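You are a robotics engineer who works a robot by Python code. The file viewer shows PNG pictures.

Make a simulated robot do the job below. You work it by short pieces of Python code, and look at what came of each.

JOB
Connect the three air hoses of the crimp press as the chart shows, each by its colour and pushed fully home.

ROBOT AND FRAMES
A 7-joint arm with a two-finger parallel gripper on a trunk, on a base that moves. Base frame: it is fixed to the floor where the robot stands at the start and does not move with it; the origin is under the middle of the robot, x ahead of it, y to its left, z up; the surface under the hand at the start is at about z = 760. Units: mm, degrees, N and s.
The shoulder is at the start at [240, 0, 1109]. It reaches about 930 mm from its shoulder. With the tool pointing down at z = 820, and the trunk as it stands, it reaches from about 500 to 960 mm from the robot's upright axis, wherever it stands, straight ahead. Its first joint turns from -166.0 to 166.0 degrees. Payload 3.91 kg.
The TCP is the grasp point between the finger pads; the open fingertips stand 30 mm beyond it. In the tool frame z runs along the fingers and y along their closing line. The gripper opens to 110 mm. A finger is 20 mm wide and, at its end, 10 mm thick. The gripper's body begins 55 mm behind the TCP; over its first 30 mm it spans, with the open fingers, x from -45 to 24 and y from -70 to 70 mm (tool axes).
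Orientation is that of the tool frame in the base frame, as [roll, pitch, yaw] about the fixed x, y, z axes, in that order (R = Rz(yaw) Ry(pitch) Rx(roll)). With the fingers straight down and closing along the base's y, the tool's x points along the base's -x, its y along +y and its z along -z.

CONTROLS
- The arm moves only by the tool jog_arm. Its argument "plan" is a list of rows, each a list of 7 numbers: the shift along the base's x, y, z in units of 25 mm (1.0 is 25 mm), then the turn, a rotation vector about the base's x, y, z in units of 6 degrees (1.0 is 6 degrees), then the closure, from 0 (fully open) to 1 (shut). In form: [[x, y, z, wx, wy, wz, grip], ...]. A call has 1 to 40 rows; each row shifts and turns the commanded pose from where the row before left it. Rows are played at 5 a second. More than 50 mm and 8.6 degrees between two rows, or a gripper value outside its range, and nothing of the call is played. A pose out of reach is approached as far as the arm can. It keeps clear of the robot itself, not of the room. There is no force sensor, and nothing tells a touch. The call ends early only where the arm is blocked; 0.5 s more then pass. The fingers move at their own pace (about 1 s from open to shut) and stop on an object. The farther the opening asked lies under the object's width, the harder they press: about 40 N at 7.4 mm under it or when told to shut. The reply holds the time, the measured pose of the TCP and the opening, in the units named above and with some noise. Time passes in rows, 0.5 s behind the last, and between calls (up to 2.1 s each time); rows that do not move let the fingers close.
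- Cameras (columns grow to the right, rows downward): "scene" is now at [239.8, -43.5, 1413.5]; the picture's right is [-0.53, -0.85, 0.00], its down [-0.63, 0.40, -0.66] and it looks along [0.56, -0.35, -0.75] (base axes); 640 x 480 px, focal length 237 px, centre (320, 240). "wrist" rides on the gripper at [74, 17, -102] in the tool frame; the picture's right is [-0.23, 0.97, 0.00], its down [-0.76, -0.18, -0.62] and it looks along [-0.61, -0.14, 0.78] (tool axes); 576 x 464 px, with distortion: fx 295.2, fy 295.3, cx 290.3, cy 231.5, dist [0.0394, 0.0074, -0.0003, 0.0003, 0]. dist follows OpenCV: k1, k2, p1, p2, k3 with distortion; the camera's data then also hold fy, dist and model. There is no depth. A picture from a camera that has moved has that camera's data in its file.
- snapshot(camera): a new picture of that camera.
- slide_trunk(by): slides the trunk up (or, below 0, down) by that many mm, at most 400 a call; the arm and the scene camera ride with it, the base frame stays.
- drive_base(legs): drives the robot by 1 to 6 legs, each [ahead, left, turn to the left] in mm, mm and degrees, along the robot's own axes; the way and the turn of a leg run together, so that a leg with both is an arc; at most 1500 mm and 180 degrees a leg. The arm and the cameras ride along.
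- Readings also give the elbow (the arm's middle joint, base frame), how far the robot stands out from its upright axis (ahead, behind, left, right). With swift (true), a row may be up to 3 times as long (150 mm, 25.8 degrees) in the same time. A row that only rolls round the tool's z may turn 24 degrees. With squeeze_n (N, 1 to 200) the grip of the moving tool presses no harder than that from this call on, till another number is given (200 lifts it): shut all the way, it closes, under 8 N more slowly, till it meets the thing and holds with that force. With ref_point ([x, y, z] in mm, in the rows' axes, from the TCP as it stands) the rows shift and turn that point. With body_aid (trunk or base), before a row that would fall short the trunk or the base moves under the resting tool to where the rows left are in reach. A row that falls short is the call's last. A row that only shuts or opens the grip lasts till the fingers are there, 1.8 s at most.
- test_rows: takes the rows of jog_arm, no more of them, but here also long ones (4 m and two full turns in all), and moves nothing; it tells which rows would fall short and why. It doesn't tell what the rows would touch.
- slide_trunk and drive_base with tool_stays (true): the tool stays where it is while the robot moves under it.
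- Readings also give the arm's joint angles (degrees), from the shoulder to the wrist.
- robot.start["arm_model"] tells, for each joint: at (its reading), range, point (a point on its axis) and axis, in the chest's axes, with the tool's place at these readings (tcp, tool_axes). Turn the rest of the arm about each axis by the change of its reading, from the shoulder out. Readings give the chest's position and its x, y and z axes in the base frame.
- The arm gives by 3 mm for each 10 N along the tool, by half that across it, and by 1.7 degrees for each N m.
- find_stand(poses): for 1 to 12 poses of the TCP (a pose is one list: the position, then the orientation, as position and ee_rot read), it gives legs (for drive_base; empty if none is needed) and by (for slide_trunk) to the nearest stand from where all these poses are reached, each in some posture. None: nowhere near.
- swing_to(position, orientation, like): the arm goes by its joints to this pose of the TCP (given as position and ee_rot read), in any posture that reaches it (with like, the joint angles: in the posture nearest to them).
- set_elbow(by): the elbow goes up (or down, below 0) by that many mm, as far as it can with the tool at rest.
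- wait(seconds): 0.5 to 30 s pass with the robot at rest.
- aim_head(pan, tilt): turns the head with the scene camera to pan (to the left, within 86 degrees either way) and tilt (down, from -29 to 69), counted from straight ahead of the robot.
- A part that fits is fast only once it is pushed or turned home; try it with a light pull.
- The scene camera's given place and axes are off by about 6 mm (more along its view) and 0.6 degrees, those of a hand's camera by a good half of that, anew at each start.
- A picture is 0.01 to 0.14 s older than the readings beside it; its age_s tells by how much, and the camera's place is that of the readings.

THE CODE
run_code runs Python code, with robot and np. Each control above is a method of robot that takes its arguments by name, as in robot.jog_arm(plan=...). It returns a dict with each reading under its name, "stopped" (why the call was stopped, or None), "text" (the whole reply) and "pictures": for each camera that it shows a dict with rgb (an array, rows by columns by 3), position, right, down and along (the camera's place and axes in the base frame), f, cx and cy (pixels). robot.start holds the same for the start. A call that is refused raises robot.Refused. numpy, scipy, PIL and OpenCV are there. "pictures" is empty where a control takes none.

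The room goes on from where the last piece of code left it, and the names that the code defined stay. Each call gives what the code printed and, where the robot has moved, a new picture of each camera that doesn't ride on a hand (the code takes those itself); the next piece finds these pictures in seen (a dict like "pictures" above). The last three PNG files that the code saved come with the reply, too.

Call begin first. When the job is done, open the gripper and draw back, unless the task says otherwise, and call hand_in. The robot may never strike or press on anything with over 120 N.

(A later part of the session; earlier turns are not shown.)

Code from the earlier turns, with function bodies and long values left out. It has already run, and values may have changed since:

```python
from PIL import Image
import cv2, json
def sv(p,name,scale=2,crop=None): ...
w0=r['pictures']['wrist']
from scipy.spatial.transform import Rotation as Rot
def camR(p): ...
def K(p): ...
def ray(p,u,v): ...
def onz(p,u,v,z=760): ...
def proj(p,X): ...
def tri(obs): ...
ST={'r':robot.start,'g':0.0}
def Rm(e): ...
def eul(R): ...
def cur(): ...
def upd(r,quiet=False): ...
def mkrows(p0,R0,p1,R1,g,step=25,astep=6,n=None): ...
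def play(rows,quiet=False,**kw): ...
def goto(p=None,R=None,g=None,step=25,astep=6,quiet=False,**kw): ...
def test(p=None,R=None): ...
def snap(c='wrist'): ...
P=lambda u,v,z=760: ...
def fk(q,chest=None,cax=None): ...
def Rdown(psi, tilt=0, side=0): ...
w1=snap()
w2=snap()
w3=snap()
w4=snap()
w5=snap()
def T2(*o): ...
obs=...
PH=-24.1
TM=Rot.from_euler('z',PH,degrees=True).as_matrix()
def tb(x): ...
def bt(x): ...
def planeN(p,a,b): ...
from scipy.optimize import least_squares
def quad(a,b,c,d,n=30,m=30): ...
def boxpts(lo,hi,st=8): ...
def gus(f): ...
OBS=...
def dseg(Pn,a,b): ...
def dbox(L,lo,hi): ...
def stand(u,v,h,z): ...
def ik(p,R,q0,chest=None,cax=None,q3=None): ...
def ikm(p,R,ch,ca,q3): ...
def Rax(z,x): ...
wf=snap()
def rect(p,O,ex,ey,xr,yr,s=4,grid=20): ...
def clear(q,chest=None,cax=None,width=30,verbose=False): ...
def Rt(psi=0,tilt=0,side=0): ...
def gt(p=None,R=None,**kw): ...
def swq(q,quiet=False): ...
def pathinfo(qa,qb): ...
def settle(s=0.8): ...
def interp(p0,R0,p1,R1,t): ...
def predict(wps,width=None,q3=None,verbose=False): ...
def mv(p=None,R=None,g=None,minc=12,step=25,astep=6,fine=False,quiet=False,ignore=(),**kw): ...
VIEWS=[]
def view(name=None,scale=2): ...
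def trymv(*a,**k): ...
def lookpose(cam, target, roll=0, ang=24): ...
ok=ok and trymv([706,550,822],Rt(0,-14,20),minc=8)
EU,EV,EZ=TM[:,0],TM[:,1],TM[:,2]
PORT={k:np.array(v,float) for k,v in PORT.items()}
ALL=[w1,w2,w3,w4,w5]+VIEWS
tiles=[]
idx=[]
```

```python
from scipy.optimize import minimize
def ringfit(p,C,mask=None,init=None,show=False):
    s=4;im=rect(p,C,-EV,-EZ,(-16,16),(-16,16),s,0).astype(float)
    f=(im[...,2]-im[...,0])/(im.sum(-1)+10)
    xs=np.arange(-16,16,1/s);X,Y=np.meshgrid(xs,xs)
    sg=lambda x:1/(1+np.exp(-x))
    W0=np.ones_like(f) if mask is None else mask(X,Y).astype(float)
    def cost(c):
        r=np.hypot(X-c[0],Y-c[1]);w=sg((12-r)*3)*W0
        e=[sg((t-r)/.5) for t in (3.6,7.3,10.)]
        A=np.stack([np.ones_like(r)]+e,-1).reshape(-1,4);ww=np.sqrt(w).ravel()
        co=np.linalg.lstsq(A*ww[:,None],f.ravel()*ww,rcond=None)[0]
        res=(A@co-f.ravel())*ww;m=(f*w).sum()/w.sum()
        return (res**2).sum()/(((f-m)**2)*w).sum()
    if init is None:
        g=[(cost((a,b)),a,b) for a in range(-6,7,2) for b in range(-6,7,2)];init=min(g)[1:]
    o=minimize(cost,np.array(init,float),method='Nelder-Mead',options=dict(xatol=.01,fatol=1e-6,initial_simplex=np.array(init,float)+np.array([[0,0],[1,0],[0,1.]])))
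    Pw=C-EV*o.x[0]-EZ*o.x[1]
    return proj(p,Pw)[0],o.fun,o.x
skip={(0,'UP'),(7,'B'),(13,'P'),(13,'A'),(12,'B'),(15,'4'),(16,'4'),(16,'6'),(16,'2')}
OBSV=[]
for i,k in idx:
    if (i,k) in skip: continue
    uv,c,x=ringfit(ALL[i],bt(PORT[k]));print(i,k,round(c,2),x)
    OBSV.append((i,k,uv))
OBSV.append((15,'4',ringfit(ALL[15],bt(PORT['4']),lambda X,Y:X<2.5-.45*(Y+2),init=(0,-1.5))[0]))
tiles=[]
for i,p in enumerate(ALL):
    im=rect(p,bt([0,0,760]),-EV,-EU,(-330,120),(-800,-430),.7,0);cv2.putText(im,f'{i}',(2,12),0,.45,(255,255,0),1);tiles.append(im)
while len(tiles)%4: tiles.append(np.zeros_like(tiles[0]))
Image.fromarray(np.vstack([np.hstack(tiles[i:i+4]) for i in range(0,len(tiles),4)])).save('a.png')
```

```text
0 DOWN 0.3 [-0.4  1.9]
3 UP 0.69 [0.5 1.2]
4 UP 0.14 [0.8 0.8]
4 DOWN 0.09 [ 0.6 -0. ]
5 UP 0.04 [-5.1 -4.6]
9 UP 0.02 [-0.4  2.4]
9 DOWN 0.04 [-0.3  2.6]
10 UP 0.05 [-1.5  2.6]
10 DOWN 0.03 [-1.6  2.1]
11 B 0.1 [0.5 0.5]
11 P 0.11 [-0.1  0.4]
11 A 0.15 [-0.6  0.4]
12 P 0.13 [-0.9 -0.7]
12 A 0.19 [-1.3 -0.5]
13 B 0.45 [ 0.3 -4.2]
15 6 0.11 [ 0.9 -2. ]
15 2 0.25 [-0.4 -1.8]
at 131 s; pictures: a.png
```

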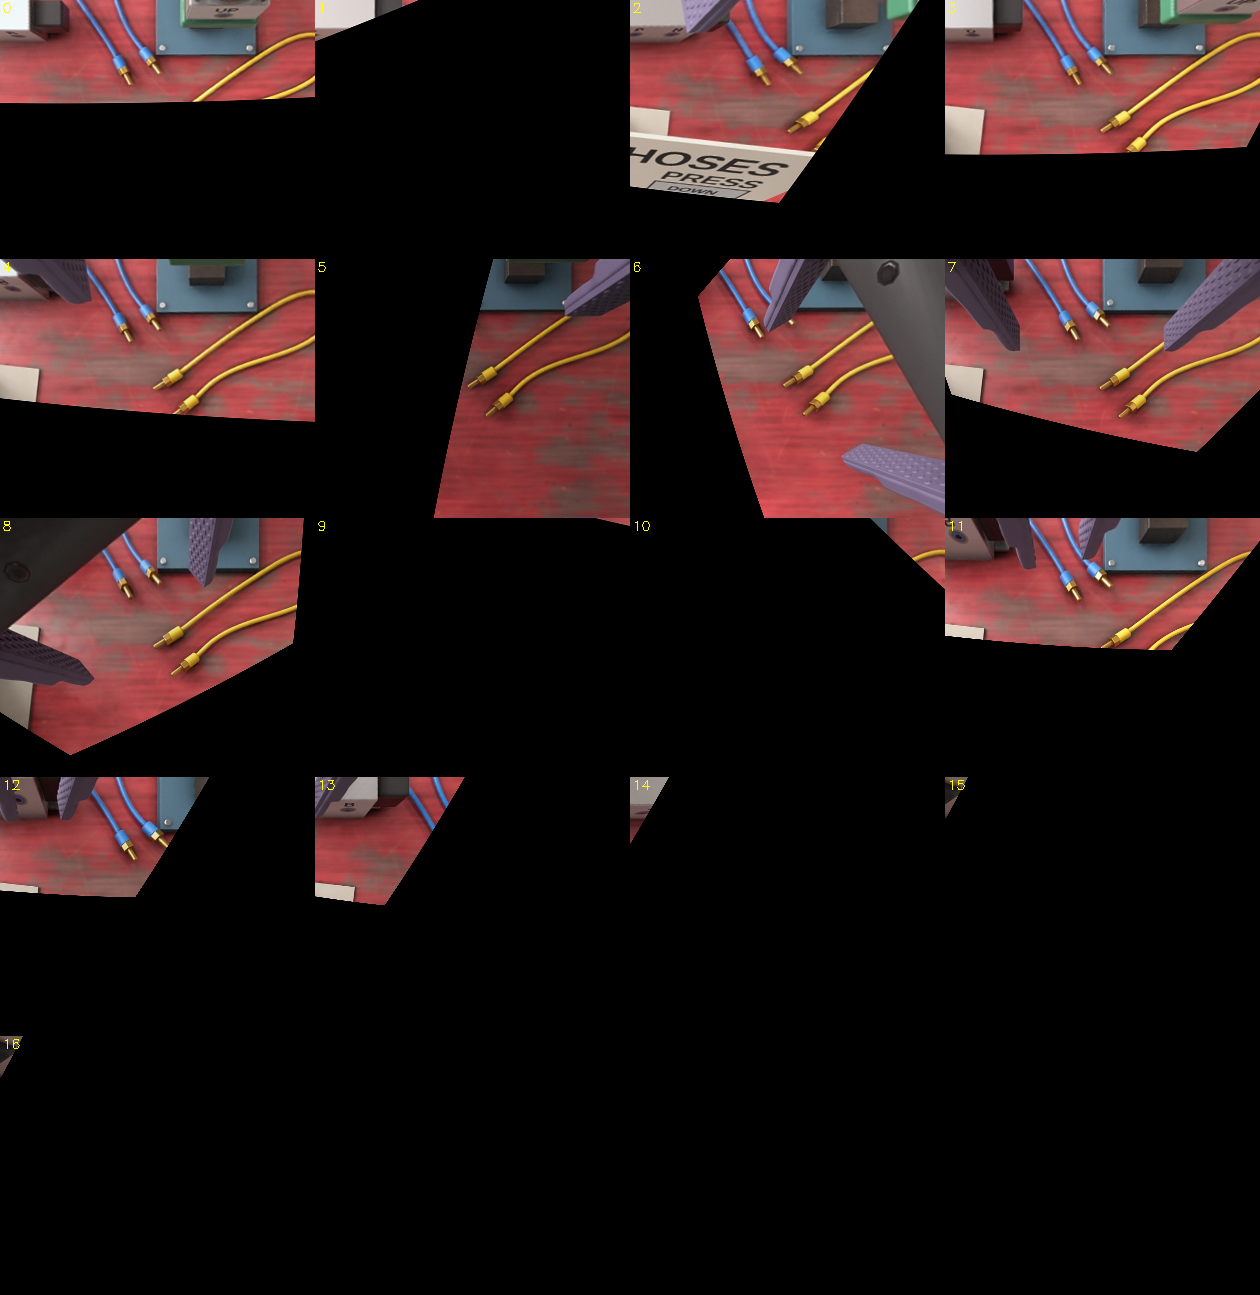

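```python
man=[]
for k in ['boltFL','boltFR','boltBL','chartbaseR','chartbaseL','b1tip','b2tip','y1tip','valveTopBL','valveTopFL','valveTopBR','supTopBR','supTopFR']:
    for p,u,v in obs[k]: man.append(([j for j,a in enumerate(ALL) if a is p][0],k,u,v))
for k in ['B','P','A','6','4']:
    for p,u,v in obs[k]: man.append(([j for j,a in enumerate(ALL) if a is p][0],k,u,v))
man+=[(6,'y1tip',624,267),(6,'y2tip',511,301),(6,'b1tip',812,243),(6,'b2tip',795,352),
(7,'y2tip',402,99),(7,'y1tip',513,204),(7,'b1tip',625,347),(7,'b2tip',544,400),(7,'boltFL',558,455),(7,'chartbaseR',965,170),
(8,'y2tip',571,151),(8,'y1tip',583,279),(8,'b1tip',577,431),(8,'b2tip',486,431),(8,'boltFL',454,472),(8,'boltFR',185,376),(8,'chartbaseR',841,461),
(12,'b1tip',133,235),(12,'boltFL',72,406),(12,'chartbaseR',568,39),(12,'valveTopFL',993,352),(12,'valveTopBL',948,452),(12,'supTopBR',1096,416),(12,'6',1139,265),
(14,'valveTopFL',279,440),(14,'supTopFR',532,362),(14,'supTopBR',571,501),(14,'6',581,319),(14,'4',708,279),(14,'2',824,244),(14,'A',203,432),(14,'chartbaseL',952,49),(14,'supTopFL',955,227),(15,'supTopFL',1107,407),(15,'chartbaseL',1063,160)]
OB=[(i,k,np.array([u/2-.25,v/2-.25]),.8) for i,k,u,v in man]+[(i,k,uv,.3) for i,k,uv in OBSV if not (i in(0,3,13))]
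# table texture
S=1.2;XR=(-700,200);YR=(-1000,-420)
def tabimg(p):
    q=dict(p);im=p['rgb'].astype(float);m=(im[...,0]>im[...,2]*1.08+3)&(im[...,0]>im[...,1]*1.1)&(im[...,1]<im[...,2]*1.25+8)
    yy,xx=np.mgrid[:464,:576];m&=yy<295-xx*.115
    m=cv2.erode(cv2.morphologyEx(m.astype(np.uint8),cv2.MORPH_CLOSE,np.ones((3,3))),np.ones((11,11)))
    a=rect(p,bt([0,0,760]),-EV,-EU,XR,YR,S,0).astype(np.float32)
    q['rgb']=np.repeat(m[...,None]*255,3,2);mm=rect(q,bt([0,0,760]),-EV,-EU,XR,YR,S,0)[...,0]>200
    f=(a[...,0]-a[...,1])/(a.sum(-1)+10);f=cv2.GaussianBlur(f,(0,0),1.5)-cv2.GaussianBlur(f,(0,0),10)
    return f,mm
TI={i:tabimg(ALL[i]) for i in range(16)}
H=26;Wn=9;nt=0
for y in range(H+Wn,TI[0][0].shape[0]-H-Wn,40):
  for x in range(H+Wn,TI[0][0].shape[1]-H-Wn,40):
    vs=[i for i in TI if TI[i][1][y-H:y+H,x-H:x+H].mean()>.99]
    if len(vs)<2: continue
    Wp=lambda x,y:bt([0,0,760])-EV*(XR[0]+x/S)-EU*(YR[0]+y/S)
    vs.sort(key=lambda i:np.linalg.norm(ALL[i]['position']-Wp(x,y)));r0=vs[0];tp=TI[r0][0][y-H:y+H,x-H:x+H]
    gx=cv2.Sobel(tp,cv2.CV_32F,1,0);gy=cv2.Sobel(tp,cv2.CV_32F,0,1)
    if min(gx.std(),gy.std())<.006: continue
    L=[]
    for i in vs[1:]:
        c=cv2.matchTemplate(TI[i][0][y-H-Wn:y+H+Wn,x-H-Wn:x+H+Wn],tp,cv2.TM_CCOEFF_NORMED);_,mx,_,(a,b)=cv2.minMaxLoc(c)
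        if mx>.85 and 0<a<2*Wn and 0<b<2*Wn:
            da=.5*(c[b,a-1]-c[b,a+1])/(c[b,a-1]-2*mx+c[b,a+1]);db=.5*(c[b-1,a]-c[b+1,a])/(c[b-1,a]-2*mx+c[b+1,a])
            L.append((i,proj(ALL[i],Wp(x+a+da-Wn,y+b+db-Wn))[0]))
    if L:
        for i,uv in L+[(r0,proj(ALL[r0],Wp(x,y))[0])]: OB.append((i,f't{nt}',uv,.5))
        nt+=1
print(nt,len(OB),np.bincount([o[0] for o in OB]))
RC0=np.mean([p['tcp'][1].T@camR(p) for p in VIEWS],0);RC0=Rot.from_matrix(RC0).as_matrix();TC0=np.mean([(p['position']-p['tcp'][0])@p['tcp'][1] for p in VIEWS],0)
print(TC0,np.round(RC0,4).tolist())
def BA(OB,ALL,mode='cam',sp=.7,sr=.15):
    names=sorted({o[1] for o in OB});ni={n:j for j,n in enumerate(names)};nv=len(ALL)
    X0=np.array([tri([(ALL[i],*uv) for i,k,uv,s in OB if k==n])[0] if not n.startswith('t') else onz(ALL[[o for o in OB if o[1]==n][0][0]],*[o for o in OB if o[1]==n][0][2]) for n in names])
    ist=np.array([n.startswith('t') for n in names])
    if mode=='cam': Pc=np.array([p['position'] for p in ALL]);Rc=Rot.from_matrix(np.array([camR(p) for p in ALL])).as_matrix()
    else: Pc=np.array([p['tcp'][0]+p['tcp'][1]@TC0 for p in ALL]);Rc=np.array([p['tcp'][1]@RC0 for p in ALL])
    vi=np.array([o[0] for o in OB]);pi=np.array([ni[o[1]] for o in OB]);sg=np.array([o[3] for o in OB])
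    un=cv2.undistortPoints(np.array([o[2] for o in OB],float)[:,None],K(ALL[0]),np.array(ALL[0]['dist'],float))[:,0]
    wv=np.array([2.5 if i<5 else 1 for i in range(nv)])[:,None]
    def f(x):
        m=x[:6];zt=x[6];dv=x[7:7+6*nv].reshape(nv,6);X=X0+x[7+6*nv:].reshape(-1,3)
        R=Rot.from_rotvec(np.radians(dv[:,3:])).as_matrix()@Rc@Rot.from_rotvec(np.radians(m[3:])).as_matrix();Pp=Pc+Rc@m[:3]+dv[:,:3]
        c=np.einsum('nij,ni->nj',R[vi],X[pi]-Pp[vi]);e=(c[:,:2]/c[:,2:]-un)*295/sg[:,None]
        e=e/np.sqrt(np.sqrt(1+(e**2).sum(1,keepdims=True)/4))
        return np.r_[e.ravel(),(dv[:,:3]/sp/wv).ravel(),(dv[:,3:]/sr/wv).ravel(),m[:3]/3.5,m[3:]/.4,(X[ist,2]-760-zt)/.05]
    s=least_squares(f,np.zeros(7+6*nv+3*len(names)),method='lm');x=s.x
    C=np.linalg.inv(s.jac.T@s.jac)
    return dict(m=x[:6],zt=760+x[6],dv=x[7:7+6*nv].reshape(nv,6),X={n:X0[j]+x[7+6*nv+3*j:10+6*nv+3*j] for j,n in enumerate(names)},cost=s.cost,sd=np.sqrt(np.diag(C))[:7],n=len(s.fun)-len(x))
for mode in('cam','tcp'):
    b=BA(OB,ALL,mode);print(mode,b['cost'],b['n'],b['m'].round(2).tolist(),b['sd'].round(2).tolist(),b['zt']);print(np.array2string(b['dv'],precision=2))
    print({k:tb(v).round(1).tolist() for k,v in b['X'].items() if not k.startswith('t')})
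    globals()['ba_'+mode]=b
```

```text
72 324 [29 29 40 35 40 16 16 18 15 15  8 13 18 11 15  6]
[  74.3   18.  -102.6] [[-0.2271, -0.7615, -0.6071], [0.9739, -0.1768, -0.1426], [0.0013, -0.6236, 0.7818]]
cam 53.50840091881987 434 [-1.07, 3.61, 1.73, 0.09, 0.01, 0.09] [0.63, 0.94, 0.95, 0.13, 0.11, 0.09, 1.38] 761.2013559132529
[[-0.57 -0.3   0.61 -0.12  0.07 -0.02]
 [-0.31 -0.31 -0.43 -0.19  0.05 -0.1 ]
 [ 0.5  -0.35 -0.66 -0.17 -0.08 -0.04]
 [-0.84 -0.82  0.4   0.07 -0.04  0.03]
 [-0.18 -0.06 -0.5   0.22 -0.04 -0.11]
 [ 0.19 -0.01  0.19 -0.01 -0.07 -0.06]
 [-0.69  0.1   0.39 -0.01  0.13  0.04]
 [ 0.62  0.42 -0.25  0.04 -0.03  0.03]
 [-0.17 -0.04  0.14  0.07 -0.   -0.  ]
 [-0.48 -0.03 -0.13 -0.01  0.01 -0.02]
 [ 0.4  -0.27  0.11 -0.03 -0.06  0.03]
 [ 0.97  0.42 -0.22 -0.01 -0.04  0.03]
 [-0.39 -0.49  0.08  0.01 -0.02  0.  ]
 [-0.33  0.22 -0.26  0.05  0.1  -0.07]
 [-0.01  0.01  0.49 -0.    0.    0.1 ]
 [ 0.12 -0.04 -0.44 -0.03  0.03  0.01]
 [ 0.    0.    0.    0.    0.    0.  ]]
{'2': [744.1, 602.7, 800.1], '4': [744.0, 554.5, 800.2], '6': [743.8, 505.9, 800.6], 'A': [743.5, 382.3, 801.6], 'B': [744.0, 286.9, 800.7], 'DOWN': [744.0, 34.7, 1012.3], 'P': [743.8, 334.7, 801.1], 'UP': [743.7, 35.0, 902.6], 'b1tip': [682.1, 140.4, 773.7], 'b2tip': [696.6, 100.5, 779.5], 'boltBL': [882.7, 98.1, 776.0], 'boltFL': [732.6, 96.6, 772.4], 'boltFR': [733.1, -25.4, 771.7], 'chartbaseL': [693.7, 691.8, 761.9], 'chartbaseR': [646.6, 273.8, 763.5], 'supTopBR': [792.3, 480.7, 833.0], 'supTopFL': [744.3, 627.5, 832.0], 'supTopFR': [744.3, 480.4, 832.7], 'valveTopBL': [792.0, 409.0, 833.2], 'valveTopBR': [793.0, 261.0, 831.6], 'valveTopFL': [744.7, 408.7, 832.1], 'y1tip': [616.9, 109.9, 770.1], 'y2tip': [576.8, 85.4, 775.7]}
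tcp 54.050809774429204 434 [-1.54, 3.23, 2.59, 0.03, 0.1, 0.05] [0.63, 0.95, 0.95, 0.13, 0.11, 0.09, 1.38] 759.6222050598516
[[-1.1  -0.91  1.23 -0.14 -0.06 -0.06]
 [ 0.06  0.91  1.27 -0.05 -0.07 -0.11]
 [ 0.15  0.43 -1.04  0.03 -0.11 -0.01]
 [ 0.18 -0.82  0.02  0.14 -0.18 -0.03]
 [-0.61 -1.47  0.43  0.15 -0.08  0.01]
 [ 0.18  0.27 -0.6  -0.   -0.02  0.07]
 [-0.    0.11  0.33  0.01 -0.02  0.06]
 [ 0.63  0.04 -0.05 -0.02 -0.05 -0.06]
 [-0.31  0.31 -0.02  0.11  0.05 -0.02]
 [-0.1  -0.09 -0.08  0.02  0.   -0.04]
 [-0.04 -0.43  0.33 -0.02 -0.02 -0.06]
 [-0.44  0.47  0.38 -0.02  0.09 -0.  ]
 [ 0.34  0.09 -0.45  0.06 -0.06  0.04]
 [ 0.57  0.01 -0.14 -0.01 -0.04 -0.03]
 [-0.29 -0.39 -0.31 -0.08  0.1   0.  ]
 [-0.33 -0.09  0.3  -0.05  0.04  0.11]
 [ 0.    0.    0.    0.    0.    0.  ]]
{'2': [744.7, 604.0, 798.5], '4': [744.6, 555.5, 798.8], '6': [744.4, 506.7, 799.2], 'A': [744.2, 382.3, 800.1], 'B': [744.8, 286.6, 799.2], 'DOWN': [745.1, 34.0, 1011.3], 'P': [744.6, 334.6, 799.5], 'UP': [744.9, 34.1, 901.3], 'b1tip': [682.9, 139.7, 772.2], 'b2tip': [697.5, 99.7, 778.0], 'boltBL': [884.4, 97.6, 774.3], 'boltFL': [733.6, 95.8, 770.9], 'boltFR': [734.4, -26.5, 769.9], 'chartbaseL': [694.1, 693.9, 759.7], 'chartbaseR': [647.1, 273.3, 761.9], 'supTopBR': [793.1, 481.3, 831.8], 'supTopFL': [744.8, 629.1, 830.6], 'supTopFR': [744.9, 481.0, 831.2], 'valveTopBL': [792.7, 409.2, 832.1], 'valveTopBR': [793.8, 260.7, 830.4], 'valveTopFL': [745.3, 408.8, 830.8], 'y1tip': [617.5, 109.0, 768.4], 'y2tip': [577.4, 84.3, 773.7]}
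at 131 s; pictures: none, as the robot has not moved
```

```python
TC0=np.array([74.3,17.7,-102.4])
def avgpose(p):
    a,R=p['tcp'];Rc=camR(p);R2=Rot.from_matrix(Rc@RC0.T).as_matrix();a2=p['position']-R2@TC0
    return (a+a2)/2,Rot.from_matrix(np.array([R,R2])).mean().as_matrix()
def setpose(p,pos,Rc):
    q=dict(p);q['position']=pos;q['right'],q['down'],q['along']=Rc[:,0],Rc[:,1],Rc[:,2];return q
AV=[]
for i,p in enumerate(ALL):
    if i<5: AV.append(p)
    else:
        a,R=avgpose(p);AV.append(setpose(p,a+R@TC0,R@RC0))
b=BA(OB,AV,'cam',.4,.08);print(b['cost'],b['m'].round(2).tolist(),b['sd'].round(2).tolist(),b['zt'])
print({k:tb(v).round(1).tolist() for k,v in b['X'].items() if not k.startswith('t')})
BAV=b
TC=TC0+RC0@b['m'][:3];RC=RC0@Rot.from_rotvec(np.radians(b['m'][3:])).as_matrix();print(TC)
def cal(p):
    a,R=avgpose(p);q=setpose(p,a+R@TC,R@RC);q['T']=(a,R);return q
def intool(p): return setpose(p,TC,RC)
CAL=[]
for i,p in enumerate(AV):
    Rc=camR(p);dv=b['dv'][i];CAL.append(setpose(p,p['position']+Rc@b['m'][:3]+dv[:3],Rot.from_rotvec(np.radians(dv[3:])).as_matrix()@Rc@Rot.from_rotvec(np.radians(b['m'][3:])).as_matrix()))
for k in PORT: PORT[k]=tb(b['X'][k])
# fingers check
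for p,w in [(w0,109.9),(wf,16.9),(ALL[15],32.7)]:
    print(w,[(proj(intool(p),[x,y*w/2,30])[0]*2+.5).round().tolist() for y in(-1,1) for x in (10,-10)])
mv([712,480,858],Rt(0,-15,20),minc=8);mv([745,470,895],Rt(0,-12,20));mv([735,320,895],Rt(0,-10,15));mv([690,190,890],Rt(0,0,0),g=.5)
def view(name=None,scale=2):
    p=cal(snap());VIEWS.append(p)
    if name: sv(p,name,scale)
    return p
v=view('a.png')
X,e=T2((CAL[6],940,210),(CAL[7],686,409),(CAL[8],582,498),(CAL[12],274,336));print(tb(X),e,np.linalg.norm(X-b['X']['b1tip']))
tip=b['X']['b1tip'];ax=(X-tip)/np.linalg.norm(X-tip)
T=[]
for i in (6,11,12):
    d=tip-CAL[i]['position'];ey=np.cross(ax,d);ey/=np.linalg.norm(ey);T.append(rect(CAL[i],tip,ax,ey,(-10,70),(-15,15),12,5))
Image.fromarray(np.vstack(T)).save('b.png')
```

```text
56.34515692994052 [-1.12, 3.17, 2.22, 0.04, 0.07, 0.04] [0.46, 0.65, 0.63, 0.1, 0.08, 0.06, 0.91] 759.9564306418287
{'2': [744.3, 603.6, 799.2], '4': [744.2, 555.3, 799.3], '6': [744.1, 506.6, 799.5], 'A': [743.8, 382.5, 800.4], 'B': [744.5, 286.9, 799.5], 'DOWN': [744.8, 34.5, 1011.5], 'P': [744.2, 334.9, 799.8], 'UP': [744.4, 34.7, 901.7], 'b1tip': [682.5, 140.1, 772.5], 'b2tip': [697.1, 100.1, 778.4], 'boltBL': [883.7, 98.0, 774.8], 'boltFL': [733.2, 96.2, 771.4], 'boltFR': [733.9, -25.9, 770.6], 'chartbaseL': [693.8, 693.0, 760.7], 'chartbaseR': [646.8, 273.7, 762.2], 'supTopBR': [792.7, 481.3, 832.0], 'supTopFL': [744.5, 628.5, 831.2], 'supTopFR': [744.6, 481.0, 831.4], 'valveTopBL': [792.4, 409.4, 832.2], 'valveTopBR': [793.6, 261.2, 830.6], 'valveTopFL': [744.9, 409.0, 831.1], 'y1tip': [617.3, 109.4, 768.8], 'y2tip': [577.2, 84.8, 774.2]}
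[  70.8   15.7 -102.6]
109.9 [[364.0, 370.0], [397.0, 432.0], [811.0, 272.0], [809.0, 350.0]]
16.9 [[541.0, 332.0], [561.0, 400.0], [609.0, 317.0], [624.0, 387.0]]
32.7 [[510.0, 339.0], [532.0, 406.0], [642.0, 310.0], [654.0, 381.0]]
at [712.7 478.  856.6] err [ 0.7 -2.  -1.4] rerr [-0.  -0.2  0.1] w 32.7 q [  15.   70.  -84.   80.  -88.   81. -120.] min ('supply', ('fing', 23))
at [745.1 469.6 894.9] err [ 0.1 -0.4 -0.1] rerr [-0.1  0.1 -0. ] w 32.7 q [  14.   74.  -82.   76.  -87.   83. -122.] min ('supply', ('fing', 31))
at [735.6 322.5 894.6] err [ 0.6  2.5 -0.4] rerr [ 0.2 -0.1  0.3] w 32.7 q [  34.   74.  -85.   92.  -89.   88. -124.] min ('valve', ('fing', 26))
at [687.  188.9 892.4] err [-3.  -1.1  2.4] rerr [-0.  -0.2 -0.1] w 54.8 q [  53.   79.  -93.  113. -101.   92. -119.] min ('chart', ('cam', 39))
[721.3 162.2 769.9] [[-1.0, 1.2], [0.4, -0.9], [0.2, 0.1], [0.7, 1.3]] 44.69330424557425
at 139 s; pictures: scene, a.png, b.png
```

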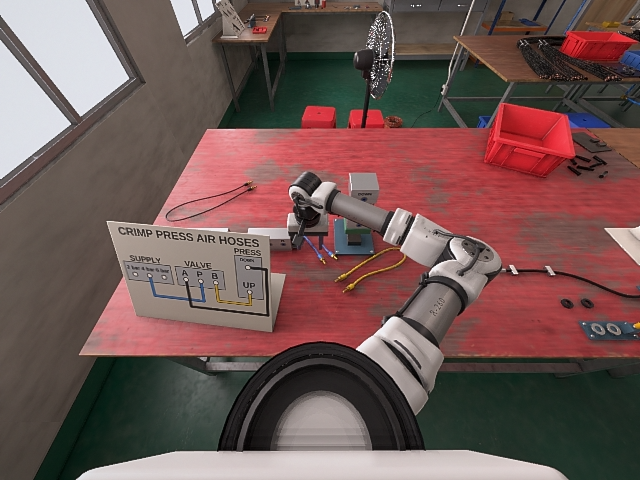

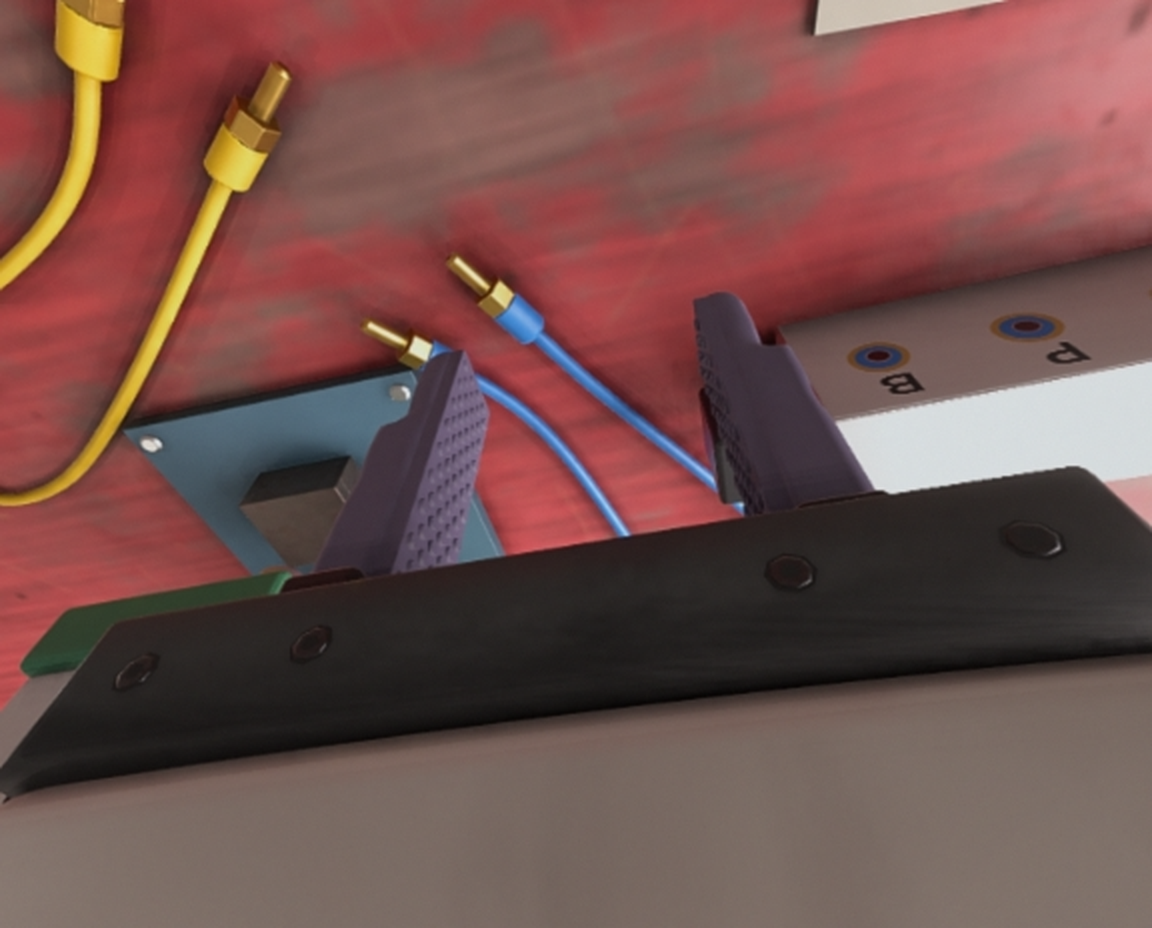

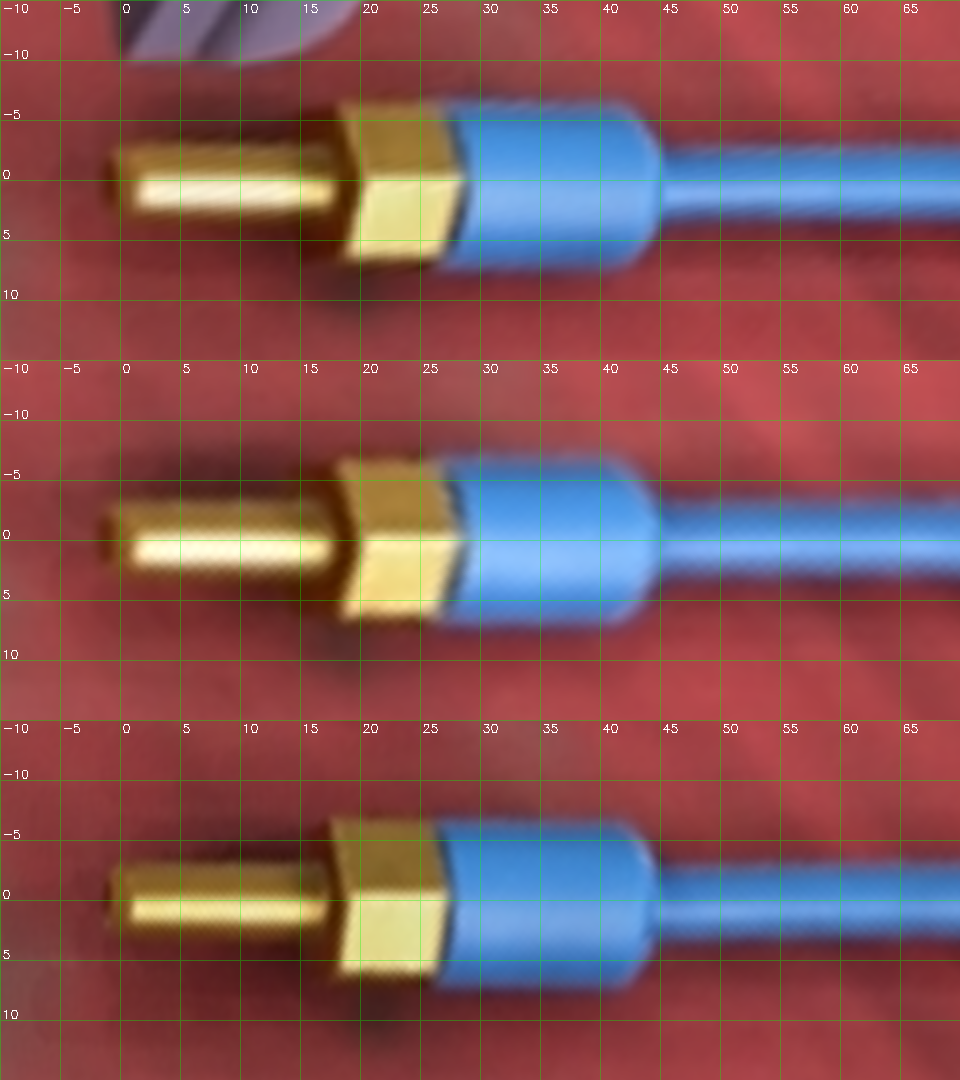

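```python
for k in ('press','valve','supply'): OBS[k]=OBS[k]+[3.3,-1.5,0]
OBS['chart']=OBS['chart']+[3,-1,0]
OBS['valve']=np.vstack([boxpts([744.3,261,760],[793,409,832],3),boxpts([751,222,765],[788,261,818],5)]);OBS['supply']=boxpts([744.3,481,760],[793,629,832],3)
def minc(q,ch,ca,w=14):
    c=clear(q,ch,ca,width=w);return {k:v for k,v in c.items() if v[1]<30}
for (bu,bv) in [(0,150),(0,50),(50,50),(50,-30)]:
  ch,ca=stand(bu,bv,PH,1160)
  for tilt,side in [(-5,15),(-5,28),(-10,15),(-10,28),(0,30)]:
    R=Rt(0,tilt,side);o=[]
    for uu in (707,727):
        p=bt([uu,555,799.5])-R[:,2]*24
        q,e=ik(p,R,np.array([10,70,-86,75,-88,77,-120.]),ch,ca,-86);o.append(f"{e:.0f} {minc(q,ch,ca)}")
    print(bu,bv,tilt,side,q.round(),' | '.join(o))
```

```text
0 150 -5 15 [   1.   72.  -86.   69.  -98.   75. -115.] 0 {'chart': ('fore', -10), 'supply': ('fing', 21)} | 0 {'chart': ('fore', -7), 'supply': ('fing', 1)}
0 150 -5 28 [   9.   68.  -86.   76.  -95.   65. -119.] 0 {'chart': ('cam', 14), 'supply': ('body', 12)} | 0 {'chart': ('fore', 18), 'supply': ('fing', 0)}
0 150 -10 15 [  -1.   73.  -86.   64.  -92.   77. -119.] 0 {'chart': ('fore', -8), 'supply': ('fing', 17)} | 0 {'chart': ('fore', -6), 'supply': ('fing', 0)}
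0 150 -10 28 [   7.   69.  -86.   70.  -88.   67. -125.] 0 {'chart': ('fore', 17), 'supply': ('body', 8)} | 0 {'chart': ('fore', 18), 'supply': ('fing', 0)}
0 150 0 30 [  12.   65.  -86.   81. -103.   62. -114.] 0 {'chart': ('cam', 6), 'supply': ('body', 16)} | 0 {'chart': ('fore', 17), 'supply': ('fing', 4)}
0 50 -5 15 [ -18.   76.  -86.   45.  -91.   72. -120.] 0 {'chart': ('fore', -12), 'supply': ('fing', 21)} | 0 {'chart': ('fore', -11), 'supply': ('fing', 1)}
0 50 -5 28 [  -9.   72.  -86.   57.  -89.   61. -121.] 0 {'chart': ('fore', 13), 'supply': ('body', 12)} | 0 {'chart': ('fore', 15), 'supply': ('fing', 0)}
0 50 -10 15 [ -22.   77.  -86.   35.  -84.   75. -127.] 0 {'chart': ('fore', -13), 'supply': ('fing', 17)} | 0 {'chart': ('fore', -11), 'supply': ('fing', 0)}
0 50 -10 28 [ -11.   73.  -86.   50.  -81.   64. -128.] 0 {'chart': ('fore', 13), 'supply': ('body', 8)} | 0 {'chart': ('fore', 11), 'supply': ('fing', 0)}
0 50 0 30 [  -5.   70.  -86.   64.  -98.   57. -114.] 0 {'chart': ('cam', 6), 'supply': ('body', 16)} | 0 {'chart': ('fore', 16), 'supply': ('fing', 4)}
50 50 -5 15 [ -13.   73.  -86.   61.  -97.   73. -108.] 0 {'chart': ('cam', 8), 'supply': ('fing', 21)} | 0 {'chart': ('fore', 23), 'supply': ('fing', 1)}
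50 50 -5 28 [  -4.   69.  -86.   71.  -97.   61. -110.] 0 {'chart': ('cam', 14), 'supply': ('body', 12)} | 0 {'supply': ('fing', 0)}
50 50 -10 15 [ -15.   74.  -86.   55.  -90.   74. -114.] 0 {'chart': ('cam', 18), 'supply': ('fing', 17)} | 0 {'chart': ('fore', 23), 'supply': ('fing', 0)}
50 50 -10 28 [  -6.   70.  -86.   65.  -89.   63. -117.] 0 {'chart': ('cam', 24), 'supply': ('body', 8)} | 0 {'supply': ('fing', 0)}
50 50 0 30 [  -2.   67.  -86.   76. -106.   59. -104.] 0 {'chart': ('cam', 6), 'supply': ('body', 16)} | 0 {'chart': ('cam', 22), 'supply': ('fing', 4)}
50 -30 -5 15 [ -33.   77.  -86.   31.  -88.   70. -119.] 0 {'chart': ('fore', 0), 'supply': ('fing', 21)} | 0 {'chart': ('fore', -3), 'supply': ('fing', 1)}
50 -30 -5 28 [ -20.   73.  -86.   50.  -89.   58. -116.] 0 {'chart': ('cam', 14), 'supply': ('body', 12)} | 0 {'supply': ('fing', 0)}
50 -30 -10 15 [ -42.   78.  -86.   11.  -79.   74. -132.] 0 {'chart': ('fore', -5), 'supply': ('fing', 17)} | 3 {'chart': ('fore', -7), 'supply': ('fing', 0)}
50 -30 -10 28 [ -23.   74.  -86.   42.  -80.   61. -124.] 0 {'chart': ('cam', 24), 'supply': ('body', 8)} | 0 {'supply': ('fing', 0)}
50 -30 0 30 [ -17.   72.  -86.   58.  -99.   55. -108.] 0 {'chart': ('cam', 6), 'supply': ('body', 16)} | 0 {'chart': ('cam', 22), 'supply': ('fing', 4)}
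at 139 s; pictures: none, as the robot has not moved
```

```python
mv([640,130,960],Rt(0,0,0));mv([620,60,1120],Rt(0,0,0));mv([680,-200,1130],Rt(-60,0,0))
r=upd(robot.drive_base(legs=[[52,-100,0]]));print(tb(list(r['robot x, y, heading'][:2])+[0]),r['robot x, y, heading'],r['stands out'])
settle()
q=np.array(ST['r']['joint angles']);print(q)
def qq(a,b,c): x=q.copy();x[4:]=[a,b,c];return x
qs=[q,qq(q[4],30,-60),qq(q[4],-20,-40),qq(0,-20,-20),qq(q[4]+180,-30,0),qq(q[4]+180,-q[5],20)]
for a,b_ in zip(qs[:-1],qs[1:]): pathinfo(a,b_)
```

```text
at [639.3 129.3 960.4] err [-0.7 -0.7  0.4] rerr [0.  0.1 0. ] w 54.8 q [  66.   83.  -86.  124.  -93.   97. -122.] min ('press', ('body', 59))
at [ 624.8   58.9 1118.4] err [ 4.8 -1.1 -1.6] rerr [ 0.   0.1 -0.1] w 54.8 q [  76.  103.  -72.  118.  -70.   99. -133.] min ('press', ('fing', 118))
at [ 676.2 -201.5 1132. ] err [-3.8 -1.5  2. ] rerr [-0.4 -0.3  0.1] w 54.8 q [  82.  105.  -81.   83.  -76.  100. -117.] min ('press', ('fing', 185))
t 149.4 pos [542.1, -569.8, 1132.0] rot [179.9, 0.2, 96.0] w 54.8 stop None
   q [82.4, 105.1, -81.1, 82.6, -76.1, 100.3, -116.8] elbow [220.5, -412.1, 1262.3]
[48.1 49.8  0. ] [64.2, 25.8, -23.7] [735.0, 340.0, 340.0, 423.0]
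[  82.4  105.1  -81.1   82.6  -76.1  100.3 -116.8]
dev 37.0 minz 1132.0 ends [ 728.4 -299.2 1132. ] [ 920.6 -288.  1268.4] clear 259
dev 19.0 minz 1268.0 ends [ 920.6 -288.  1268.4] [ 904.1 -288.4 1440.9] clear 302
dev 15.0 minz 1389.0 ends [ 904.1 -288.4 1440.9] [ 917.6 -356.1 1388.7] clear 353
dev 35.0 minz 1268.0 ends [ 917.6 -356.1 1388.7] [ 920.7 -288.1 1268.3] clear 294
dev 37.0 minz 1132.0 ends [ 920.7 -288.1 1268.3] [ 728.4 -299.3 1131.8] clear 235
at 150 s; pictures: scene
```

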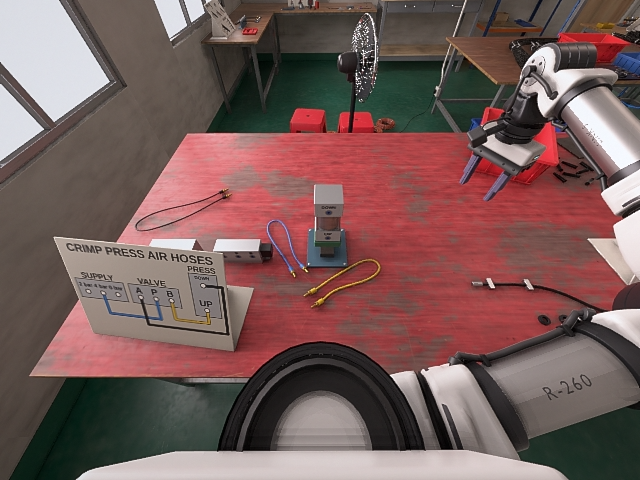

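```python
for x in qs[1:]:
    r=swq(x)
    if r is None or r['stopped']: break
settle()
p,R=cur();print(tb(p),eul(R)[2]-180-PH)
```

```text
t 153.1 pos [721.9, -639.7, 1267.7] rot [112.5, -27.9, 58.1] w 54.8 stop None
   q [82.7, 106.4, -82.7, 82.8, -74.3, 28.8, -60.5] elbow [225.8, -410.7, 1272.6]
t 154.8 pos [705.5, -632.1, 1440.6] rot [47.7, -41.1, 100.2] w 54.8 stop None
   q [82.1, 103.1, -78.6, 82.7, -77.2, -17.8, -41.3] elbow [226.3, -415.9, 1251.9]
t 157.0 pos [692.7, -699.4, 1385.4] rot [-73.3, -28.5, -139.2] w 54.8 stop None
   q [82.9, 107.5, -84.1, 83.2, -4.9, -20.6, -11.7] elbow [224.1, -409.4, 1277.6]
t 159.9 pos [722.6, -638.3, 1267.1] rot [-179.8, 70.6, 159.4] w 54.8 stop None
   q [81.8, 101.4, -77.1, 82.8, 98.4, -33.6, 1.6] elbow [228.3, -418.6, 1242.4]
t 162.1 pos [542.1, -572.2, 1130.7] rot [-179.9, 0.1, 139.1] w 54.8 stop None
   q [82.0, 102.7, -78.5, 82.4, 101.3, -102.7, 20.4] elbow [228.3, -417.1, 1247.8]
[ 728.  -300.4 1130.1] -16.800000000000004
at 163 s; pictures: scene
```

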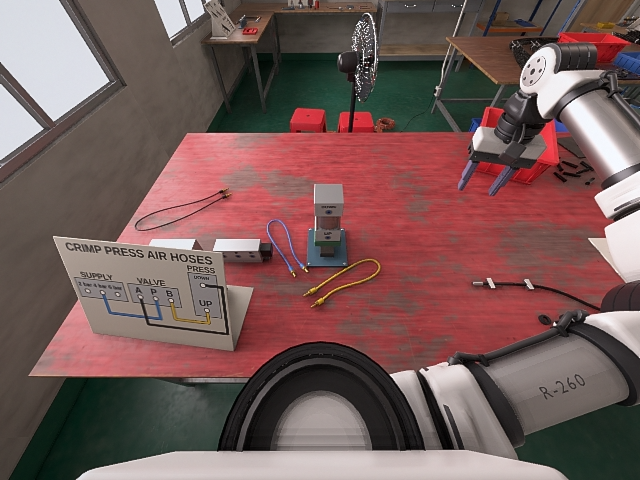

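```python
SEG=[(0,1,2.3,3.),(1,17,3.,3.),(17,25,7.,7.),(25,41,7.,7.),(41,47,3.,3.)]
def circ(c,a,r,n=20):
    e1=np.cross(a,[.3,.2,1.]);e1/=np.linalg.norm(e1);e2=np.cross(a,e1);t=np.linspace(0,2*np.pi,n,endpoint=False)[:,None]
    return c+r*(np.cos(t)*e1+np.sin(t)*e2)
def hulls(p,tip,a,segs=None):
    # a: unit vector from the tip toward the hose
    out=[]
    for s0,s1,r0,r1 in (segs or SEG):
        uv=proj(p,np.vstack([circ(tip+a*s0,a,r0),circ(tip+a*s1,a,r1)]));out.append(cv2.convexHull(uv.astype(np.float32))[:,0])
    return out
def fgmask(p,col):
    im=cv2.GaussianBlur(p['rgb'].astype(np.float32),(0,0),.5);R_,G,B=im[...,0],im[...,1],im[...,2];s=R_+G+B+15
    sg=lambda x:1/(1+np.exp(-np.clip(x,-30,30)))
    br=sg(((G-B)/s-.06)/.015)
    if col=='blue': sl=sg(((B-R_)/s-.02)/.03)
    elif col=='black': sl=sg((62-R_)/8)*sg((.16-(R_-G)/s)/.03)
    else: sl=br*0
    return br,sl
def rend(H_,x0,y0,w,h,k=4):
    m=np.zeros((h*k,w*k),np.uint8)
    for hl in H_: cv2.fillConvexPoly(m,np.round(((hl-[x0,y0]+.5)*k-.5)*16).astype(np.int32),255,cv2.LINE_8,4)
    return cv2.GaussianBlur(cv2.resize(m.astype(np.float32)/255,(w,h),interpolation=cv2.INTER_AREA),(0,0),.7)
def fitplug(views,tip,rear,col,name='fit.png',prior=None):
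    a=(rear-tip)/np.linalg.norm(rear-tip);e1=np.cross(a,[0,0,1.]);e1/=np.linalg.norm(e1);e2=np.cross(a,e1);c0=tip+a*25
    def pose(x):
        aa=a+e1*x[3]/25+e2*x[4]/25;aa/=np.linalg.norm(aa);return c0+x[:3]-aa*25,aa
    x=np.zeros(5);F=[fgmask(p,col) for p in views]
    for blur in (2.5,1.,.3):
        D=[]
        for p,(br,sl) in zip(views,F):
            t,aa=pose(x);Hh=hulls(p,t,aa);al=np.vstack(Hh);x0,y0=np.maximum(al.min(0)-14,0).astype(int);x1,y1=np.minimum(al.max(0)+14,[576,464]).astype(int)
            w,h=x1-x0,y1-y0;W=rend(hulls(p,t,aa,[(-6,17,7,7),(13,43,11,11)]),x0,y0,w,h)
            D.append((p,x0,y0,w,h,W,cv2.GaussianBlur(np.maximum(br,sl)[y0:y1,x0:x1],(0,0),blur)))
        def f(x):
            t,aa=pose(x)
            return np.concatenate([((cv2.GaussianBlur(rend(hulls(p,t,aa),x0,y0,w,h),(0,0),blur)-M)*W).ravel() for p,x0,y0,w,h,W,M in D]+([prior(t,aa)] if prior else []))
        for it in range(6):
            r0=f(x);J=np.array([(f(x+d)-f(x-d))/.6 for d in np.eye(5)*.3]).T
            dx=-np.linalg.solve(J.T@J+np.eye(5)*.02,J.T@r0);x=x+np.clip(dx,-2,2)
            if np.abs(dx).max()<.03: break
    t,aa=pose(x);T=[]
    for p in views:
        c=proj(p,t+aa*22)[0];hw=max(25,int(32*295/np.linalg.norm(t-p['position'])));k=400/(2*hw)
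        M=np.array([[k,0,200-c[0]*k],[0,k,200-c[1]*k]]);im=cv2.warpAffine(p['rgb'].astype(np.uint8),M,(400,400),flags=cv2.INTER_CUBIC)
        for hl in hulls(p,t,aa)[:4]: cv2.polylines(im,[np.round((hl*k+M[:,2])*16).astype(np.int32)],True,(0,255,0),1,cv2.LINE_AA,4)
        T.append(im)
    Image.fromarray(np.hstack(T)).save(name)
    d=tb(-aa);print('tip',tb(t),'grip pt',tb(t+aa*34),'heading %.1f pitch %.1f'%(np.degrees(np.arctan2(d[1],d[0])),np.degrees(np.arcsin(d[2]))))
    return t,aa
mv([620,-60,1100],Rt(60));mv([630,130,960],Rt(130));
mv([660,150,880],Rt(130),g=.4);v1=view('a.png')
mv([690,165,870],Rt(180));v2=view('b.png')
t1,a1=fitplug([v1,v2,CAL[6],CAL[12]],tip,X,'blue')
```

```text
at [ 621.   -59.1 1100.3] err [1.  0.9 0.3] rerr [ 0.2 -0.2 -0. ] w 54.8 q [ 86. 101. -71. 129. 111. -97. -14.] min ('press', ('fing', 111))
at [631.7 129.9 962.2] err [ 1.7 -0.1  2.2] rerr [-0.2 -0.1 -0.1] w 54.8 q [ 54.  92. -91. 133.  90. -88. -50.] min ('press', ('cam', 40))
Traceback (most recent call last):
  File "code35", line 52, in <module>
    mv([660,150,880],Rt(130),g=.4);v1=view('a.png')
    ~~^^^^^^^^^^^^^^^^^^^^^^^^^^^^
  File "code24", line 20, in mv
    if bad or e>3: raise RuntimeError(f'unsafe {worst} e={e:.1f} q={q.round()}')
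                   ^^^^^^^^^^^^^^^^^^^^^^^^^^^^^^^^^^^^^^^^^^^^^^^^^^^^^^^^^^^^^
RuntimeError: unsafe {'chart': ('body', 83), 'press': ('cam', 11), 'valve': ('fing', 80), 'supply': ('body', 288)} e=0.0 q=[  51.   64.  -91.  126.   68. -104.  -58.]
at 171 s; pictures: scene
```

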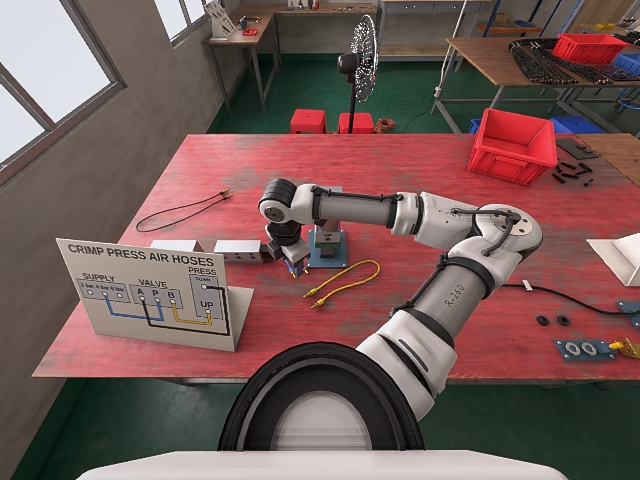

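```python
mv([650,175,880],Rt(140),g=.4);v1=view('a.png')
mv([680,172,870],Rt(195));v2=view('b.png')
t1,a1=fitplug([v1,v2,CAL[6],CAL[12]],tip,X,'blue')
def grasp_pose(t,a,rel=-6,s=34,depth=24,far=False):
    # tool with level closing axis; rel = tilt of the tool relative to the plug's normal
    d=tb(-a);psi=np.degrees(np.arctan2(d[1],d[0]));pit=np.degrees(np.arcsin(d[2]))
    R=Rt(psi,rel+pit)
    if far: R=R@np.diag([-1,-1,1.])
    return t+a*s-R[:,2]*depth,R
pg,Rg=grasp_pose(t1,a1);print(tb(pg),'finger corner z',min((pg+Rg@[x,0,30])[2] for x in(-10,10)))
print(predict([(pg+[0,0,50],Rg),(pg,Rg)],width=34))
```

```text
at [649.  177.4 879.9] err [-1.   2.4 -0.1] rerr [ 0.2  0.4 -0.2] w 65.7 q [  45.   85. -102.  126.   79.  -84.  -57.] min ('press', ('cam', 35))
at [680.6 167.9 867.9] err [ 0.6 -4.1 -2.1] rerr [ 0.  -0.1  0.1] w 65.7 q [  44.   88. -104.  121.   80.  -79. -117.] min ('press', ('body', 38))
tip [683.  140.2 772. ] grip pt [712.6 156.3 768.3] heading -151.5 pitch 6.3
[712.7 156.3 792.3] finger corner z 762.2314573654642
({'chart': ('body', 88), 'press': ('body', 13), 'valve': ('body', 47), 'supply': ('body', 254)}, np.float64(7.14742809146152e-13), array([  45.6,   71.8, -104. ,  110.5,   68.2,  -84.1, -139.7]))
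at 177 s; pictures: scene, a.png, b.png, fit.png
```

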